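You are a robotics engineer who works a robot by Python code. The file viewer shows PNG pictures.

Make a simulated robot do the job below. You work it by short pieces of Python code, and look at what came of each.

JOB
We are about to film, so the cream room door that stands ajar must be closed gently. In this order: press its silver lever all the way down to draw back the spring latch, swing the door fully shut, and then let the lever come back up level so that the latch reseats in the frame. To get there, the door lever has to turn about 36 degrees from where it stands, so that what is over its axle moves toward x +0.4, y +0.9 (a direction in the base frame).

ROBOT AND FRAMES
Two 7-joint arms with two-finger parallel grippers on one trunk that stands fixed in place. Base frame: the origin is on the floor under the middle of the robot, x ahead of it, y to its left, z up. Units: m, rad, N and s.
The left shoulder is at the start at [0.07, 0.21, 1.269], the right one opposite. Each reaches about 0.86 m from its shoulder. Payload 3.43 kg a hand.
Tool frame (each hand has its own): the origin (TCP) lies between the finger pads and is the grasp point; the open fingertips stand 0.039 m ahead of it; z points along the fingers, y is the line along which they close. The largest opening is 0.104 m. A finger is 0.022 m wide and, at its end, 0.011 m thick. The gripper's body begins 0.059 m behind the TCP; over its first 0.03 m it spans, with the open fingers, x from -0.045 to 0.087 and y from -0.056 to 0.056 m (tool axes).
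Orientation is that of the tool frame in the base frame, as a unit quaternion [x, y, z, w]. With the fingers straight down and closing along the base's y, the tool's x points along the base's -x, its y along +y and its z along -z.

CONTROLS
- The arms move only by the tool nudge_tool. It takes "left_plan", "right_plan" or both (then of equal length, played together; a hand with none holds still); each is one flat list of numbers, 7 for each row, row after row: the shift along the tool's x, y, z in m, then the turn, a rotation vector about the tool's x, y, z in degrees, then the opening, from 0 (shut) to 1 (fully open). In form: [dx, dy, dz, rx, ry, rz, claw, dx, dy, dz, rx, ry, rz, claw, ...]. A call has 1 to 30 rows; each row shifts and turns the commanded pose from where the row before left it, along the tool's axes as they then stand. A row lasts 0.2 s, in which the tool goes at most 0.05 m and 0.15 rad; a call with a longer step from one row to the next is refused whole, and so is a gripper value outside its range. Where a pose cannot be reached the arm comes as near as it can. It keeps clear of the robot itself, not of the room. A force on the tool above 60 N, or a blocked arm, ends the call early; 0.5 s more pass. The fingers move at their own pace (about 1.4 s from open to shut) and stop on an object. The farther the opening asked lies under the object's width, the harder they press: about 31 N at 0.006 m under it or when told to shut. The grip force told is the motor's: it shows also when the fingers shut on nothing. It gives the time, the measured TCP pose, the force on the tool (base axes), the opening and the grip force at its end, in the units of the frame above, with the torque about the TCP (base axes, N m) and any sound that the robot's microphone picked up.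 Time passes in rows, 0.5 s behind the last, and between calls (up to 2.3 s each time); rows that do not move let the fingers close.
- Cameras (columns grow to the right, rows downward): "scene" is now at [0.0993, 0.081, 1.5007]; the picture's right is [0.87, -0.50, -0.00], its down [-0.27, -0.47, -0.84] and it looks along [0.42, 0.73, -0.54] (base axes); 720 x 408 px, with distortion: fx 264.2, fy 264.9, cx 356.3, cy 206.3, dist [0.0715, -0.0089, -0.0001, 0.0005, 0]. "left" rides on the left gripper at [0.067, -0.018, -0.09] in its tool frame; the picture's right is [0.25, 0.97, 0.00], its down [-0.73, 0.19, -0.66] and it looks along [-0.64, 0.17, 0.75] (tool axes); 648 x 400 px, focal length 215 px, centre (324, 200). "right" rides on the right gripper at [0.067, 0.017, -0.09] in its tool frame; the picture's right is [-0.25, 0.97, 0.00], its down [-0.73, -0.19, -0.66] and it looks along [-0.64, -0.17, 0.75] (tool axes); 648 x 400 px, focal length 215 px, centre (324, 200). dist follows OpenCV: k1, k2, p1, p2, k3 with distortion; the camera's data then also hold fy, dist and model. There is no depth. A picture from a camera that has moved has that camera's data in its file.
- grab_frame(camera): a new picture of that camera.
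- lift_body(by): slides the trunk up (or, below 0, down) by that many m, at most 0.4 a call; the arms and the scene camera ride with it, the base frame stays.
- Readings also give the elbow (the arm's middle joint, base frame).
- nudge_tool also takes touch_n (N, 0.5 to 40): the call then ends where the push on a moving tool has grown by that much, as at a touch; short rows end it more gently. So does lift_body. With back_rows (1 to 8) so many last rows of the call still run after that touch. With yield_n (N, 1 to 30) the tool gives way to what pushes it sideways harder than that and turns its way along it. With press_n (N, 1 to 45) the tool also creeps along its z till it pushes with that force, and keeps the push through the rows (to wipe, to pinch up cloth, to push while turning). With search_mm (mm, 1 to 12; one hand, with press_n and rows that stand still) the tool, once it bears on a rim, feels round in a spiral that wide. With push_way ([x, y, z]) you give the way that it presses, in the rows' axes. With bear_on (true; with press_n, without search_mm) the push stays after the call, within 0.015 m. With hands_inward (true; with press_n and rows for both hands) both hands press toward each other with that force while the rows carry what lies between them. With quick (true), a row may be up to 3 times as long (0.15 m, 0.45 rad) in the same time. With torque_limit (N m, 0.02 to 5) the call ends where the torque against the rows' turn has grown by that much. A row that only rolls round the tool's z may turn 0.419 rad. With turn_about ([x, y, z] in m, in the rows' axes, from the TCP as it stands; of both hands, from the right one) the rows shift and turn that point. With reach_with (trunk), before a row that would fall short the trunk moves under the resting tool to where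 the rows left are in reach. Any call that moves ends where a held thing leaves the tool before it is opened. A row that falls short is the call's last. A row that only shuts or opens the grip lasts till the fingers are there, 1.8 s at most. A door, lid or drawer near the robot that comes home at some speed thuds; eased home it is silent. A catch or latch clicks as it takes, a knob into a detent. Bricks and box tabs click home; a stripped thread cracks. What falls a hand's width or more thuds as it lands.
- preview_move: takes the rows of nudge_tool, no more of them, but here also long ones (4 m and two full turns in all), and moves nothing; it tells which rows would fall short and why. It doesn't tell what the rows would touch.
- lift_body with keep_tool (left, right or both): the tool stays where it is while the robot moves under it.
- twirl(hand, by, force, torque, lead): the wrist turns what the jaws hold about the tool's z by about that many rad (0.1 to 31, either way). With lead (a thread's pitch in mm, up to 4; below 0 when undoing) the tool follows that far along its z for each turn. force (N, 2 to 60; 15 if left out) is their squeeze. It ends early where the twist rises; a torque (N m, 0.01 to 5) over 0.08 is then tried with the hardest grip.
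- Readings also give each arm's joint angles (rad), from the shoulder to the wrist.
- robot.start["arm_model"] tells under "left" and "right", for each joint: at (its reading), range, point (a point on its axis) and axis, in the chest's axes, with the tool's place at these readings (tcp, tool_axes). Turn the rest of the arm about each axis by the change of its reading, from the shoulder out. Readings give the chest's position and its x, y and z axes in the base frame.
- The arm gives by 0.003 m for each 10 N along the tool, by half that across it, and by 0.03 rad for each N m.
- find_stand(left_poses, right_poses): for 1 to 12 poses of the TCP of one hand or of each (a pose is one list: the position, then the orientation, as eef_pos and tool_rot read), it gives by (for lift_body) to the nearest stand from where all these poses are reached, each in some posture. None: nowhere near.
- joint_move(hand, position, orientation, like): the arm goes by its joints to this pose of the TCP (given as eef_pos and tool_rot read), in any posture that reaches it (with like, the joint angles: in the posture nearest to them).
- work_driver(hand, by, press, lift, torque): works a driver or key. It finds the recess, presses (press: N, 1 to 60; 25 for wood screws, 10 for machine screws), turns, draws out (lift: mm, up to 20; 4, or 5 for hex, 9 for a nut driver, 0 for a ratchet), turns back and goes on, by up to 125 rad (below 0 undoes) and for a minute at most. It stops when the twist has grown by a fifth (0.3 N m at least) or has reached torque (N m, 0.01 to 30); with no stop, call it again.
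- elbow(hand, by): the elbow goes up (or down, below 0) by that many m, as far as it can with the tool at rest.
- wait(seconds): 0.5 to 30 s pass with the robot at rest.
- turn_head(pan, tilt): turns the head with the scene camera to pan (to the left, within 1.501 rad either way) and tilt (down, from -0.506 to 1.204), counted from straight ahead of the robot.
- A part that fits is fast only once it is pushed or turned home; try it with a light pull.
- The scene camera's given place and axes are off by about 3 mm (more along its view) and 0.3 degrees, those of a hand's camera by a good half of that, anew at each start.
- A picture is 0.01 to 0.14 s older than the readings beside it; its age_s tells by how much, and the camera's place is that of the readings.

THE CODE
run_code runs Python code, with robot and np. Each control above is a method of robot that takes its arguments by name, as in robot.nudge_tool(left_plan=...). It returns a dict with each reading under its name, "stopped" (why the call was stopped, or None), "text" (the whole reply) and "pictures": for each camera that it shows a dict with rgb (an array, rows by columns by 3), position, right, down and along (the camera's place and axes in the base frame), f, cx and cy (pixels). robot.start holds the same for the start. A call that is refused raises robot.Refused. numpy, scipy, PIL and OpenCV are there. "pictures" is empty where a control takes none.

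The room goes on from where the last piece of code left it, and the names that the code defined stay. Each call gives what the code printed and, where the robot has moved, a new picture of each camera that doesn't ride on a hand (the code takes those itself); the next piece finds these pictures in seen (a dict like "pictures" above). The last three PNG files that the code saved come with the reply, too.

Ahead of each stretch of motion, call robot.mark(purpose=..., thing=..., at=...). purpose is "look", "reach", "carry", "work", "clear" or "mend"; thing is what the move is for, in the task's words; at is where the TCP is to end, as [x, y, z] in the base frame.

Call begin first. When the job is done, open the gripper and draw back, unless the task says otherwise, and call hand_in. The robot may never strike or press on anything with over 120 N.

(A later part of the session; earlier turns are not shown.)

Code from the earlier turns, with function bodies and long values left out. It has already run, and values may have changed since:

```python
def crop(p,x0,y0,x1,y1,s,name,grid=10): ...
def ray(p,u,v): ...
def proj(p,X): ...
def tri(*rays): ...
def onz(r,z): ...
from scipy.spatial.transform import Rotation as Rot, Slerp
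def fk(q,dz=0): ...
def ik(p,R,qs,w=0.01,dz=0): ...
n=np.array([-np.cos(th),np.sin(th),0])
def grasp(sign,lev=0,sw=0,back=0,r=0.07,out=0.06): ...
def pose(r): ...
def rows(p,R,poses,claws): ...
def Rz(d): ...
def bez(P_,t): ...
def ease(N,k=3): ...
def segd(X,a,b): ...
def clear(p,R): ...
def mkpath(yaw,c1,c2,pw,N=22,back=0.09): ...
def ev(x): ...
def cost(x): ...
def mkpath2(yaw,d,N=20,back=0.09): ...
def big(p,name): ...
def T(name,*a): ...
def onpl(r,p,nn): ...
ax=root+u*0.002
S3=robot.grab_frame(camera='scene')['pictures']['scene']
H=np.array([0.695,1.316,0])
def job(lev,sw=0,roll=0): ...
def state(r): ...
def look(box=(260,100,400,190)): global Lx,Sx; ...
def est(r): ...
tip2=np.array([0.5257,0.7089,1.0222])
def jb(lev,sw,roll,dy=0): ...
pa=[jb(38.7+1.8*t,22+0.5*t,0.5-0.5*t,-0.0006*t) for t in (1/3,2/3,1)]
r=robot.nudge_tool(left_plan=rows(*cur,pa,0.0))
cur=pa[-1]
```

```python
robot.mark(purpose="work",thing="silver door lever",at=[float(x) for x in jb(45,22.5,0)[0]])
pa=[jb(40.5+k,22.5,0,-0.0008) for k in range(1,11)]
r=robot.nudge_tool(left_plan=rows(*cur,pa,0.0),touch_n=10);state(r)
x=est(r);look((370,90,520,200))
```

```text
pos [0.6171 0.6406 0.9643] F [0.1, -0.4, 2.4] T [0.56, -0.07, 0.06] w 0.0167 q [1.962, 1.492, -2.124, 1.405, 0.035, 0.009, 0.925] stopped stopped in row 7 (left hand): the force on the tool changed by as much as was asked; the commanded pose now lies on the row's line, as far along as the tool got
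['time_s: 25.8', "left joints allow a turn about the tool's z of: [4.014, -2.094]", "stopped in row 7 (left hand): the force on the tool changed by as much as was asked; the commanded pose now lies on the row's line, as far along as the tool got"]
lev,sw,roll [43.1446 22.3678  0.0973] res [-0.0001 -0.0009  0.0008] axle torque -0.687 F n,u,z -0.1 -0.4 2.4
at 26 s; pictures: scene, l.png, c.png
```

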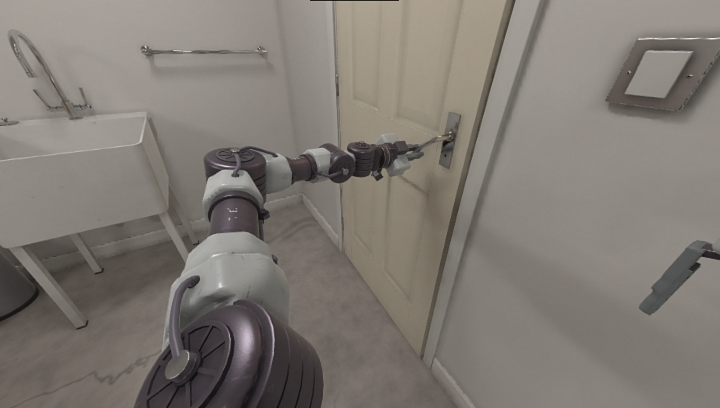

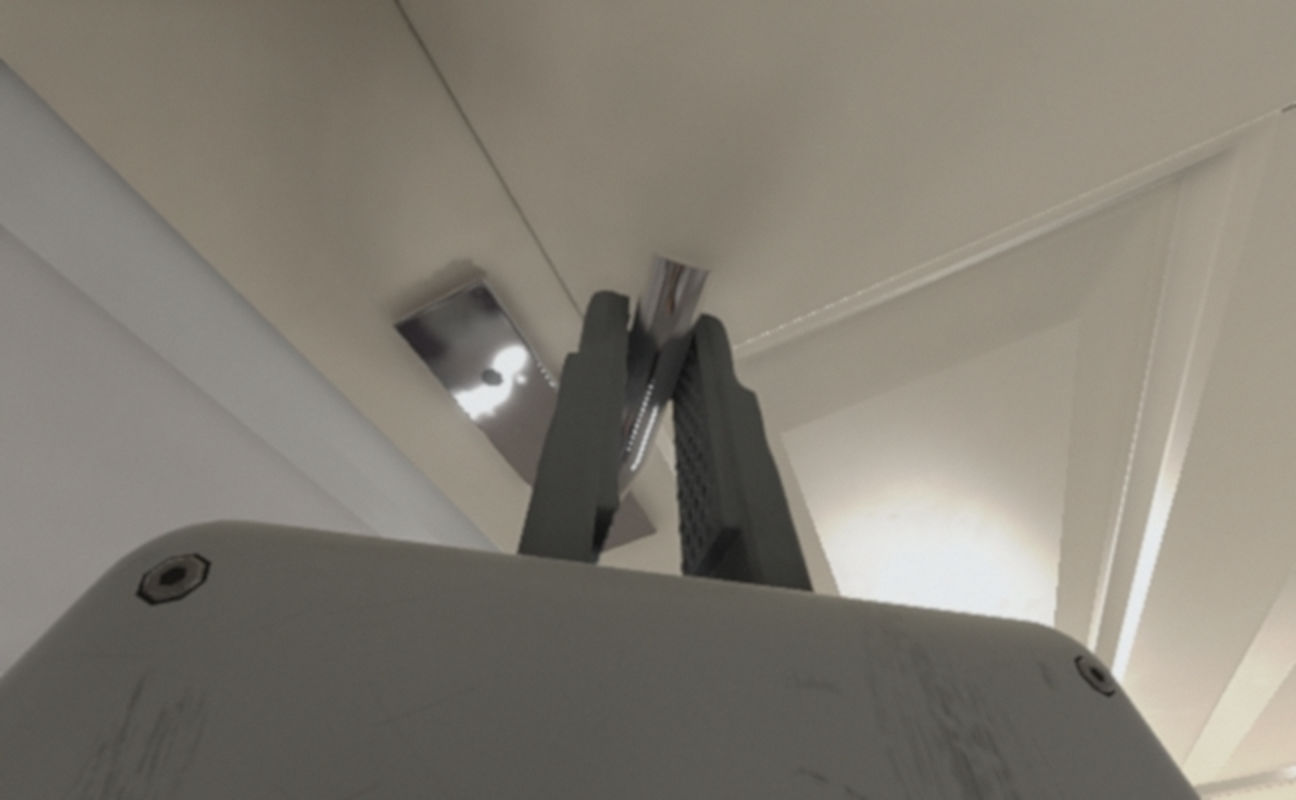

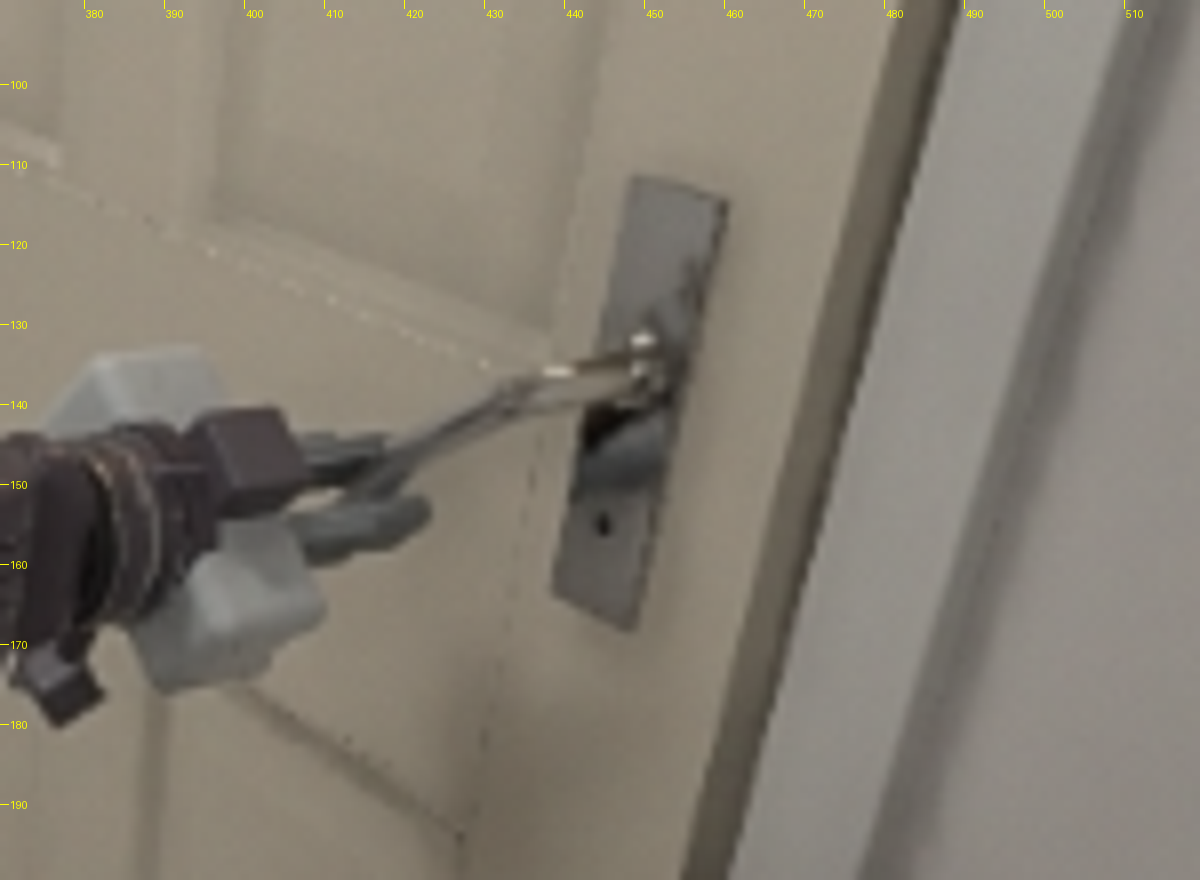

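```python
cur=jb(43.3,22.4,0.5)
pa=[jb(43.3,22.4+0.22*k,0.5) for k in range(1,19)]
robot.mark(purpose="work",thing="cream room door",at=[float(x) for x in jb(43.3,24.4,0.5)[0]])
r=robot.nudge_tool(left_plan=rows(*cur,pa,0.0),touch_n=10);state(r)
x=est(r);look((370,90,520,200))
```

```text
pos [0.6377 0.6381 0.9635] F [-4.8, 0.1, 1.6] T [0.66, -0.01, 0.06] w 0.0164 q [1.916, 1.426, -2.115, 1.367, 0.065, -0.054, 0.951] stopped stopped in row 12 (left hand): the force on the tool changed by as much as was asked; the commanded pose now lies on the row's line, as far along as the tool got
['time_s: 28.7', "left joints allow a turn about the tool's z of: [4.014, -2.094]", 'heard: click', "stopped in row 12 (left hand): the force on the tool changed by as much as was asked; the commanded pose now lies on the row's line, as far along as the tool got"]
lev,sw,roll [43.741  24.112  -1.1958] res [-0.0001 -0.0007  0.0007] axle torque -0.763 F n,u,z 4.8 0.1 1.6
at 29 s; pictures: scene, l.png, c.png
```

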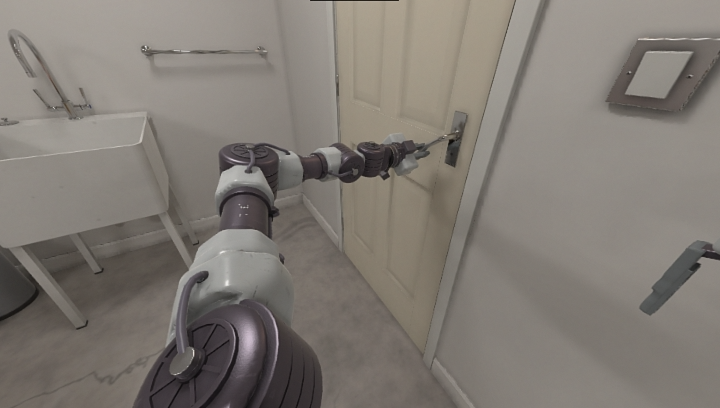

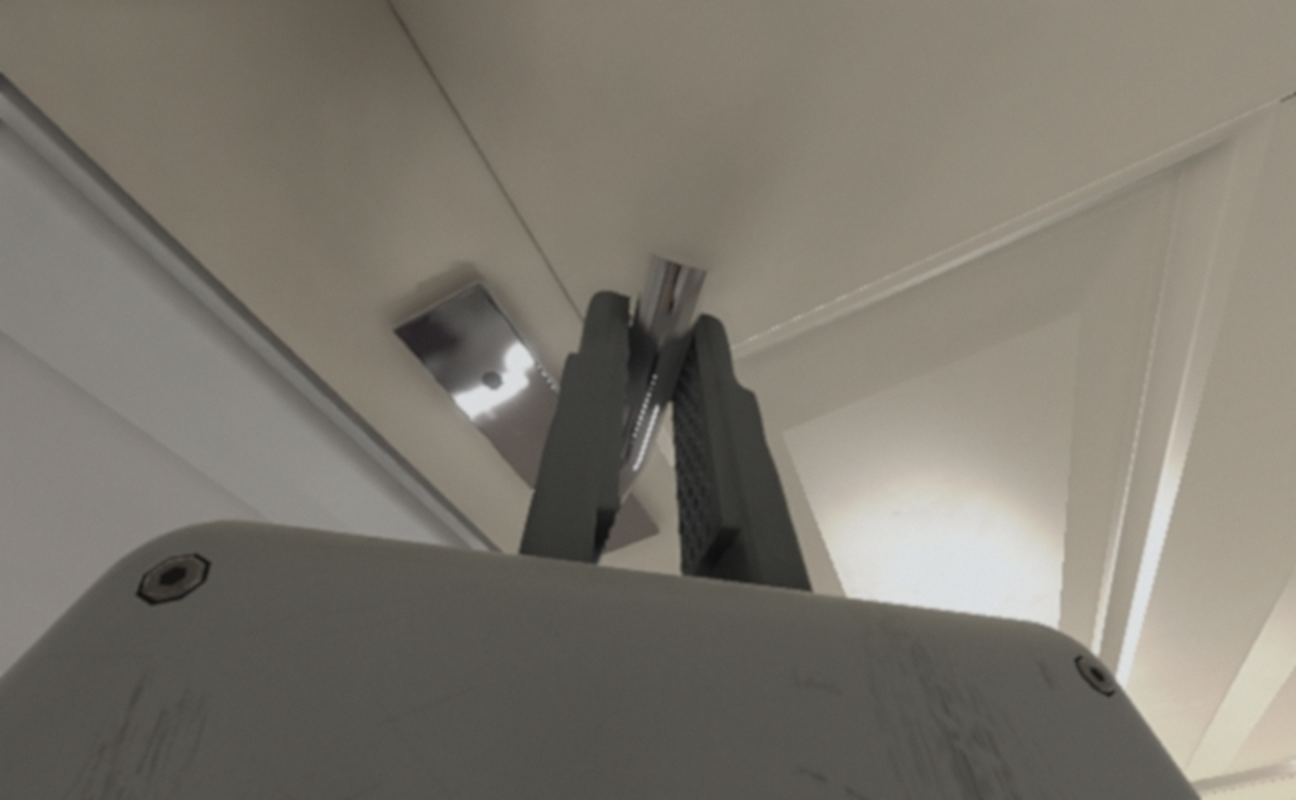

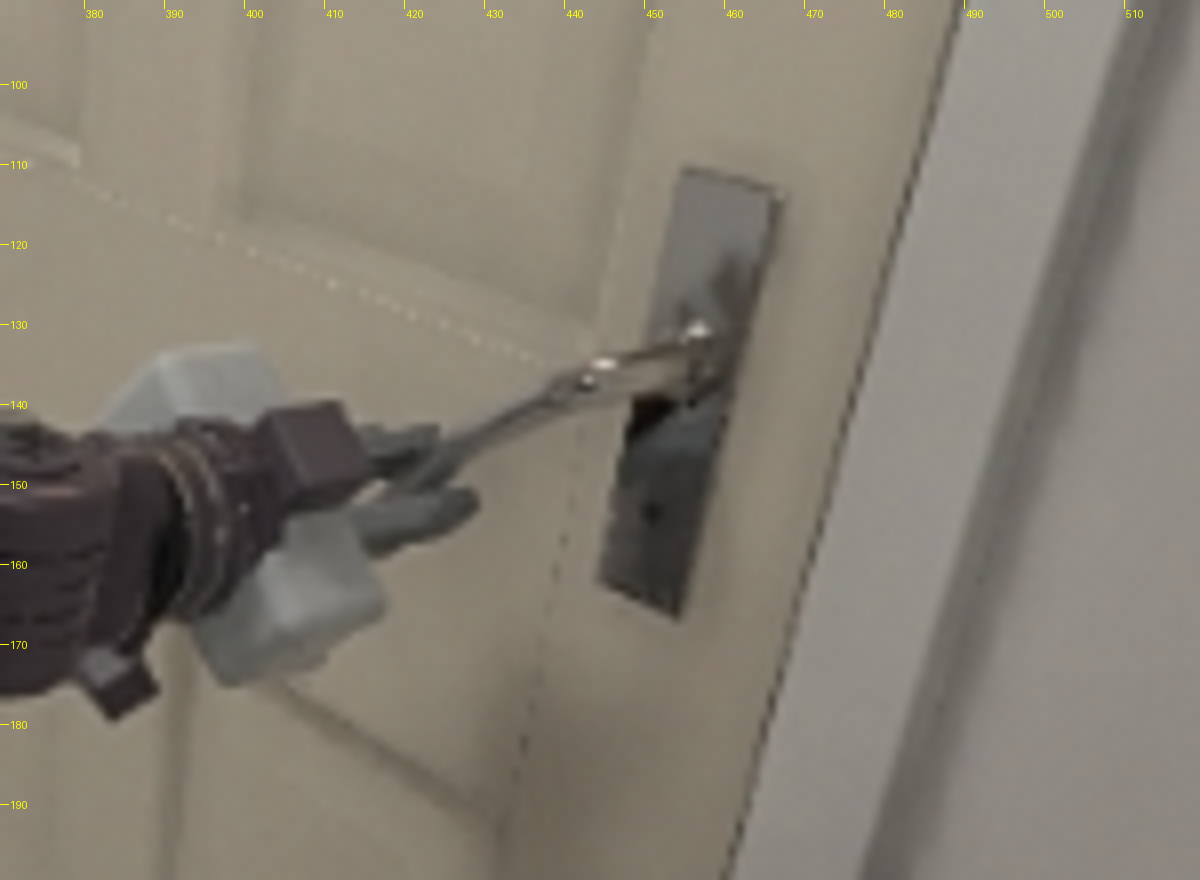

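```python
cur=jb(43.5,24.2,0)
pa=[jb(43.5*(1-t),24.2+0.05*min(1,5*t),0.5*t,0) for t in ease(14,3)]
robot.mark(purpose="work",thing="silver door lever",at=[float(x) for x in pa[-1][0]])
r=robot.nudge_tool(left_plan=rows(*cur,pa,0.0));state(r);cur=pa[-1]
x=est(r);look((370,90,520,200))
```

```text
pos [0.6384 0.6597 1.0205] F [-5.5, -9.8, -2.1] T [-0.01, -0.06, -0.11] w 0.0158 q [1.997, 1.428, -2.093, 1.337, 0.056, -0.079, 0.229] stopped None
['time_s: 31.8', "left joints allow a turn about the tool's z of: [3.316, -2.793]", 'heard: thud']
lev,sw,roll [ 1.1822 24.188   0.3323] res [-0.0003 -0.0031  0.0001] axle torque 0.204 F n,u,z 5.5 -9.8 -2.1
at 32 s; pictures: scene, l.png, c.png
```

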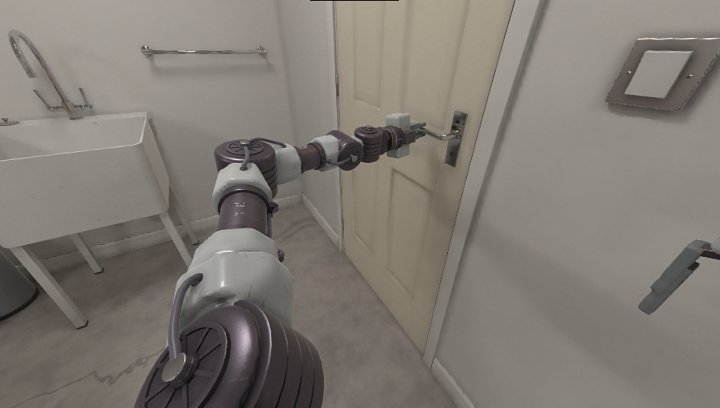

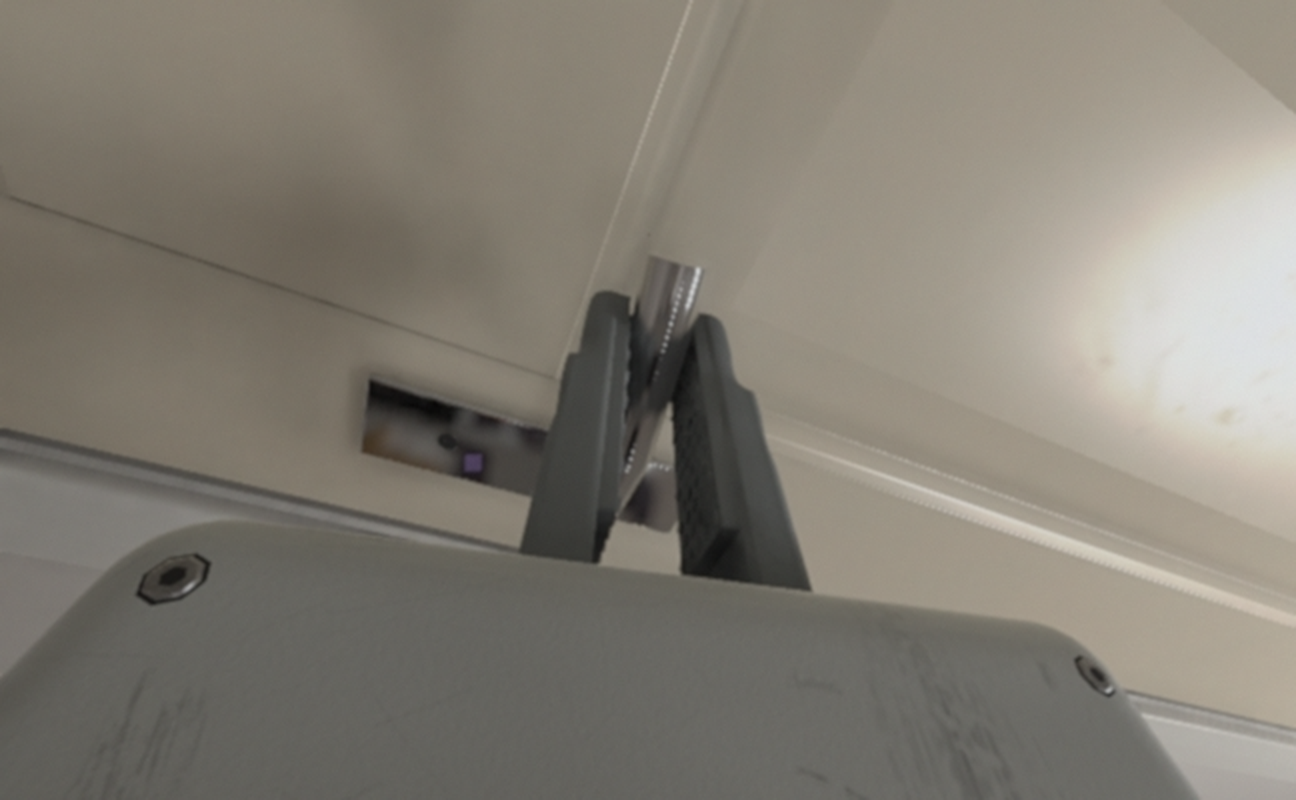

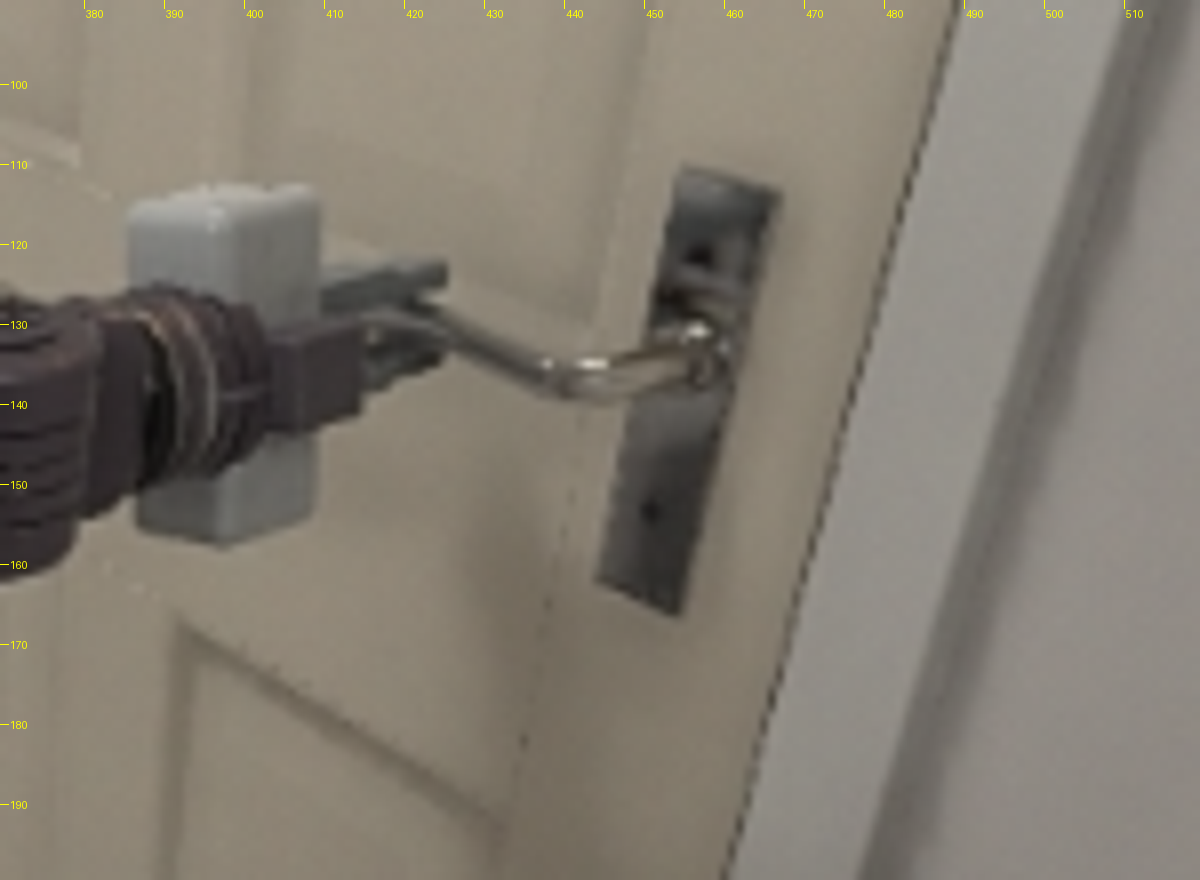

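```python
p,R=cur
pa=[(p+np.array([-0.0015*k,-0.0003*min(k,4),0]),R) for k in range(1,6)]
robot.mark(purpose="work",thing="cream room door",at=[float(x) for x in pa[-1][0]])
r=robot.nudge_tool(left_plan=rows(*cur,pa,0.0),touch_n=16);state(r)
x=est(r);look((370,90,520,200))
```

```text
pos [0.6353 0.6587 1.0201] F [4.3, -3.8, -1.2] T [-0.03, -0.01, -0.13] w 0.0158 q [2.004, 1.442, -2.086, 1.353, 0.044, -0.082, 0.216] stopped None
['time_s: 33.0', "left joints allow a turn about the tool's z of: [3.316, -2.793]"]
lev,sw,roll [ 1.4841 23.9273 -0.0718] res [-0.0004 -0.0043  0.0001] axle torque 0.137 F n,u,z -4.3 -3.8 -1.2
at 33 s; pictures: scene, l.png, c.png
```

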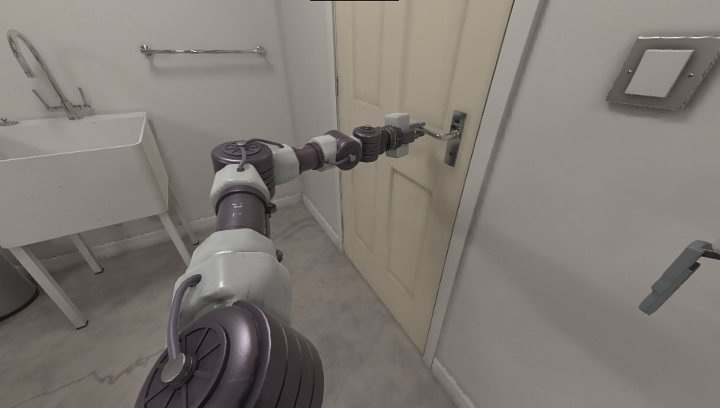

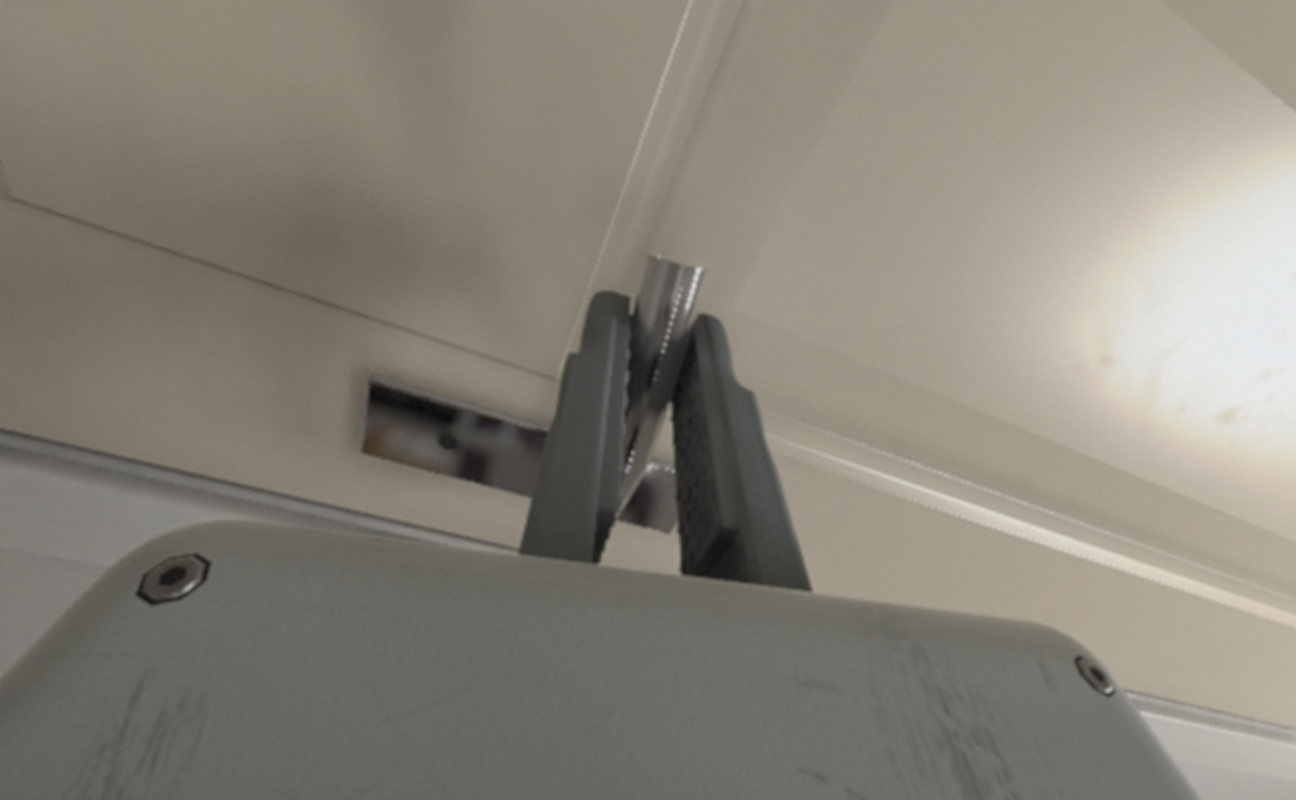

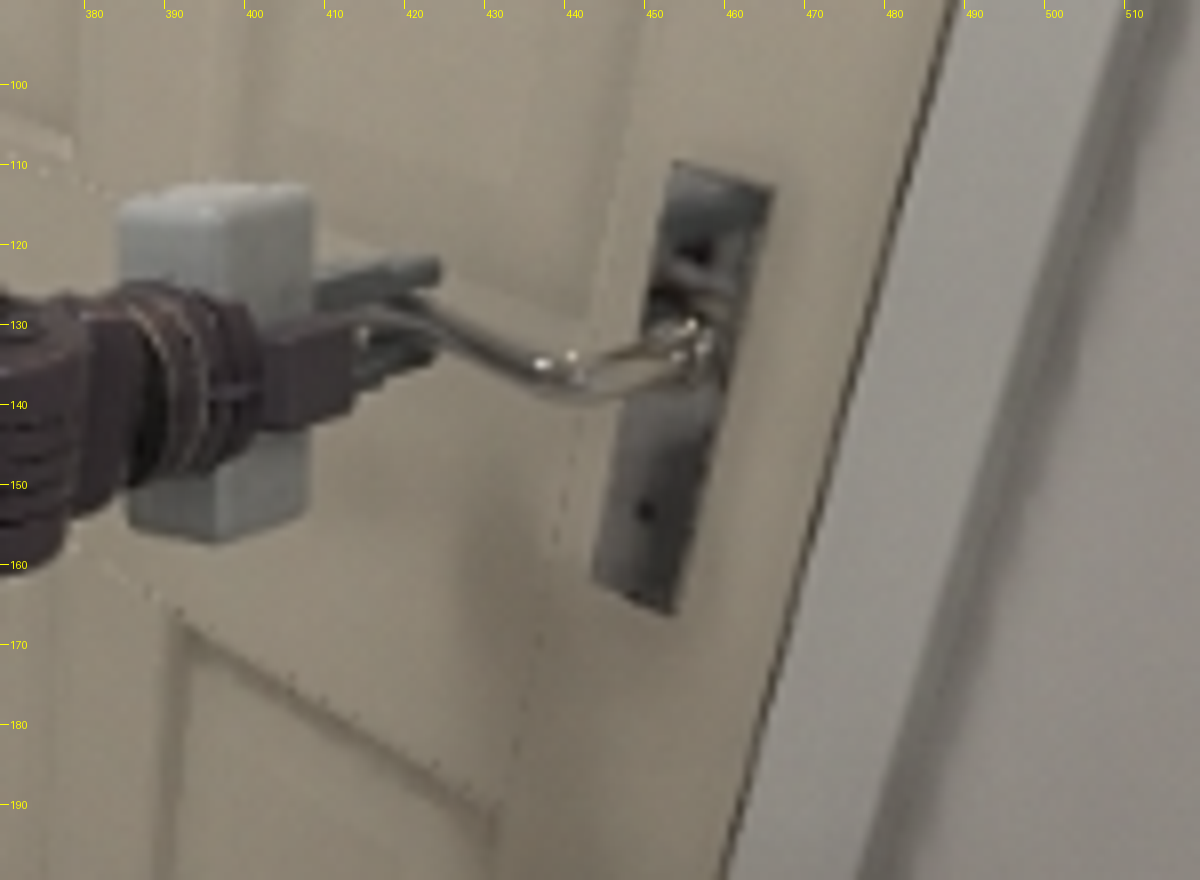

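```python
cur=pa[-1];p,R=cur
pa=[(p+np.array([0.0014*k,0,0]),R) for k in range(1,5)]
p1=pa[-1][0];pend=p1+np.array([-0.12,-0.015,0])
back=[(p1+(pend-p1)*t,R) for t in ease(7,2)]
robot.mark(purpose="clear",thing="silver door lever",at=[float(x) for x in pend])
plan=rows(*cur,pa+[pa[-1]]+back,[0.0]*4+[0.45]+list(np.linspace(0.52,1,7)))
print(robot.preview_move(left_plan=plan)['text'])
r=robot.nudge_tool(left_plan=plan);state(r)
look((370,90,520,200))
W=Rz(24.15)
for a in (0,3):
    print(a,[proj(Lx,H+W@(ax+Rot.from_rotvec(n*np.radians(a)).apply(np.array(X)-ax)-H)+[0,-0.003,0]) for X in ([0.3969,0.7653,1.0169],[0.3684,0.7189,1.0244],[0.3461,0.6693,1.0221])])
crop(Lx,230,20,400,200,6,'a.png')
```

```text
every row is in reach
pos [0.5168 0.6454 1.0233] F [-0.4, -1.1, -0.5] T [-0.03, 0.01, 0.02] w 0.1037 q [2.103, 1.819, -1.922, 1.749, -0.188, -0.148, 0.049] stopped None
['time_s: 36.7', "left joints allow a turn about the tool's z of: [3.142, -3.142]"]
0 [array([326.3634,  84.8848]), array([313.3102, 142.3195]), array([294.4942, 185.0134])]
3 [array([320.3588,  82.6401]), array([310.4709, 141.1811]), array([294.214 , 184.9432])]
at 37 s; pictures: scene, l.png, c.png, a.png
```

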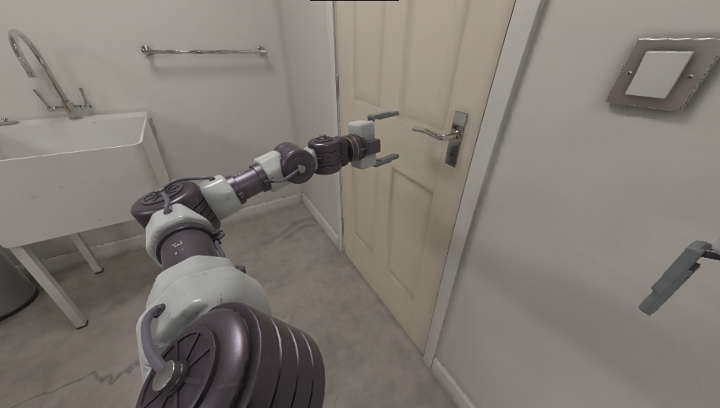

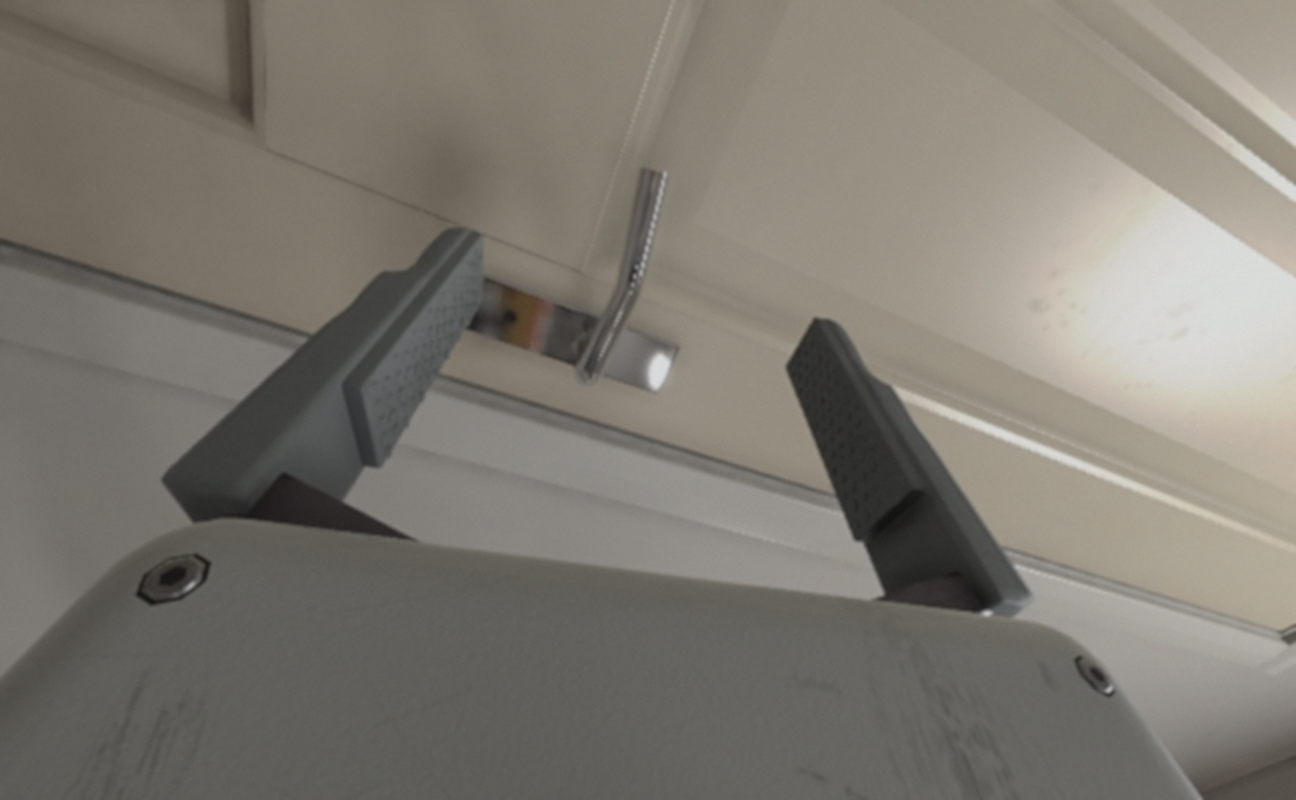

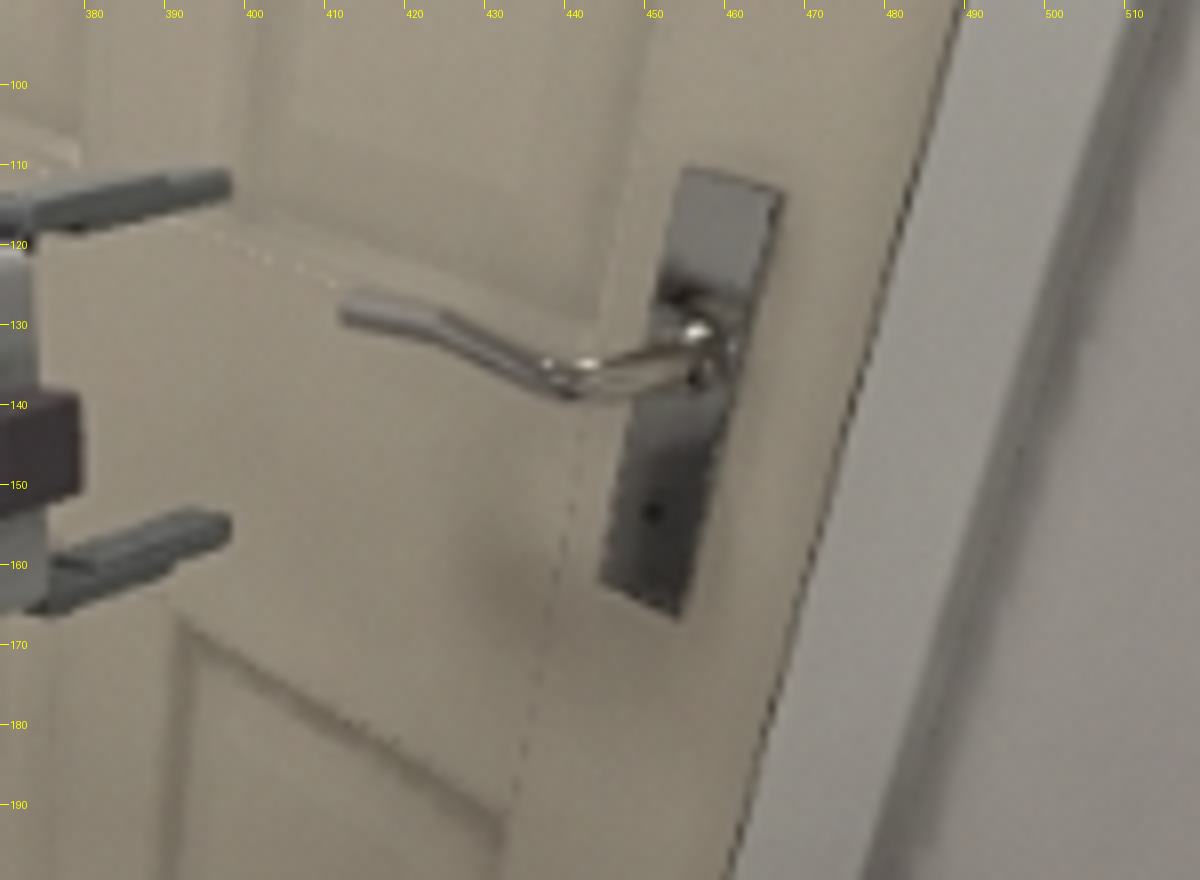

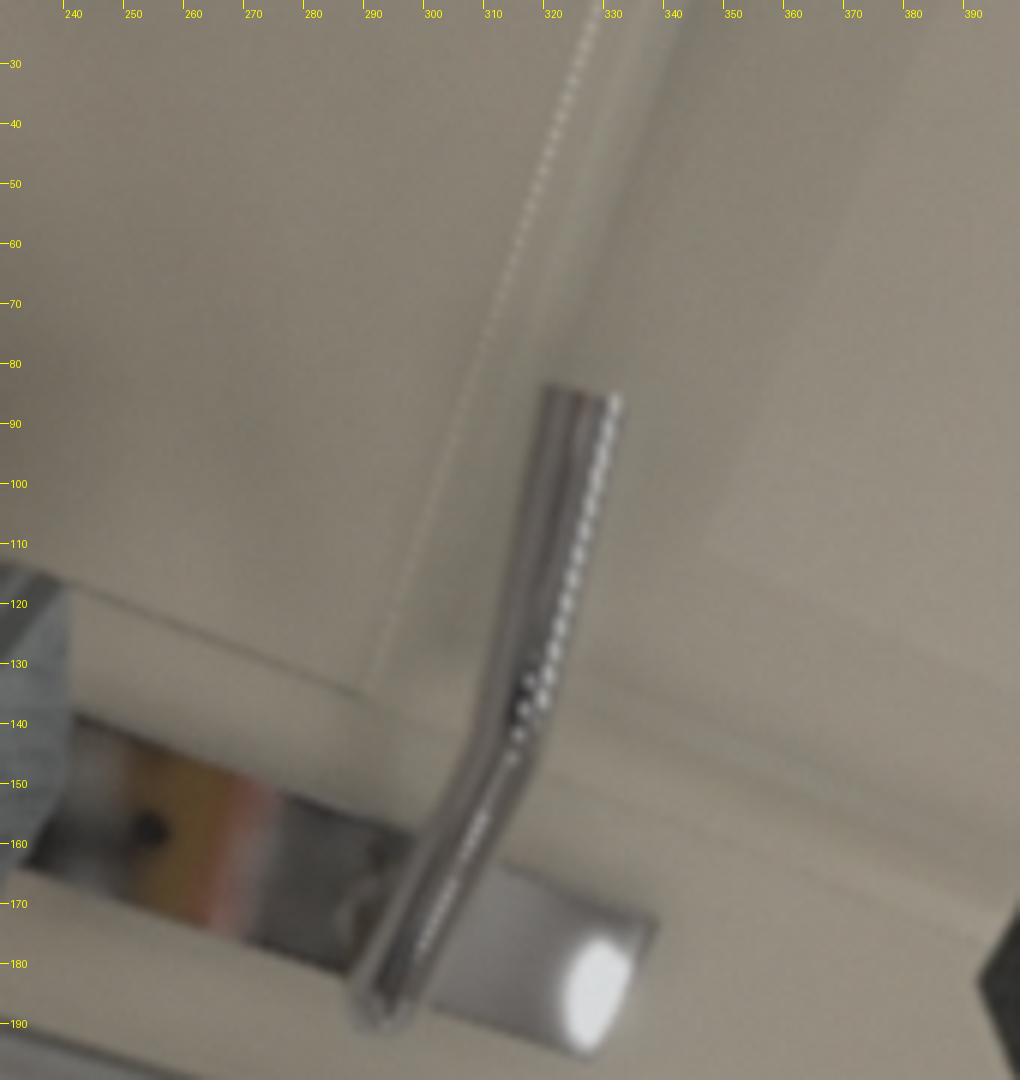

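Request:
hand_in()

```text
Handed in.
```

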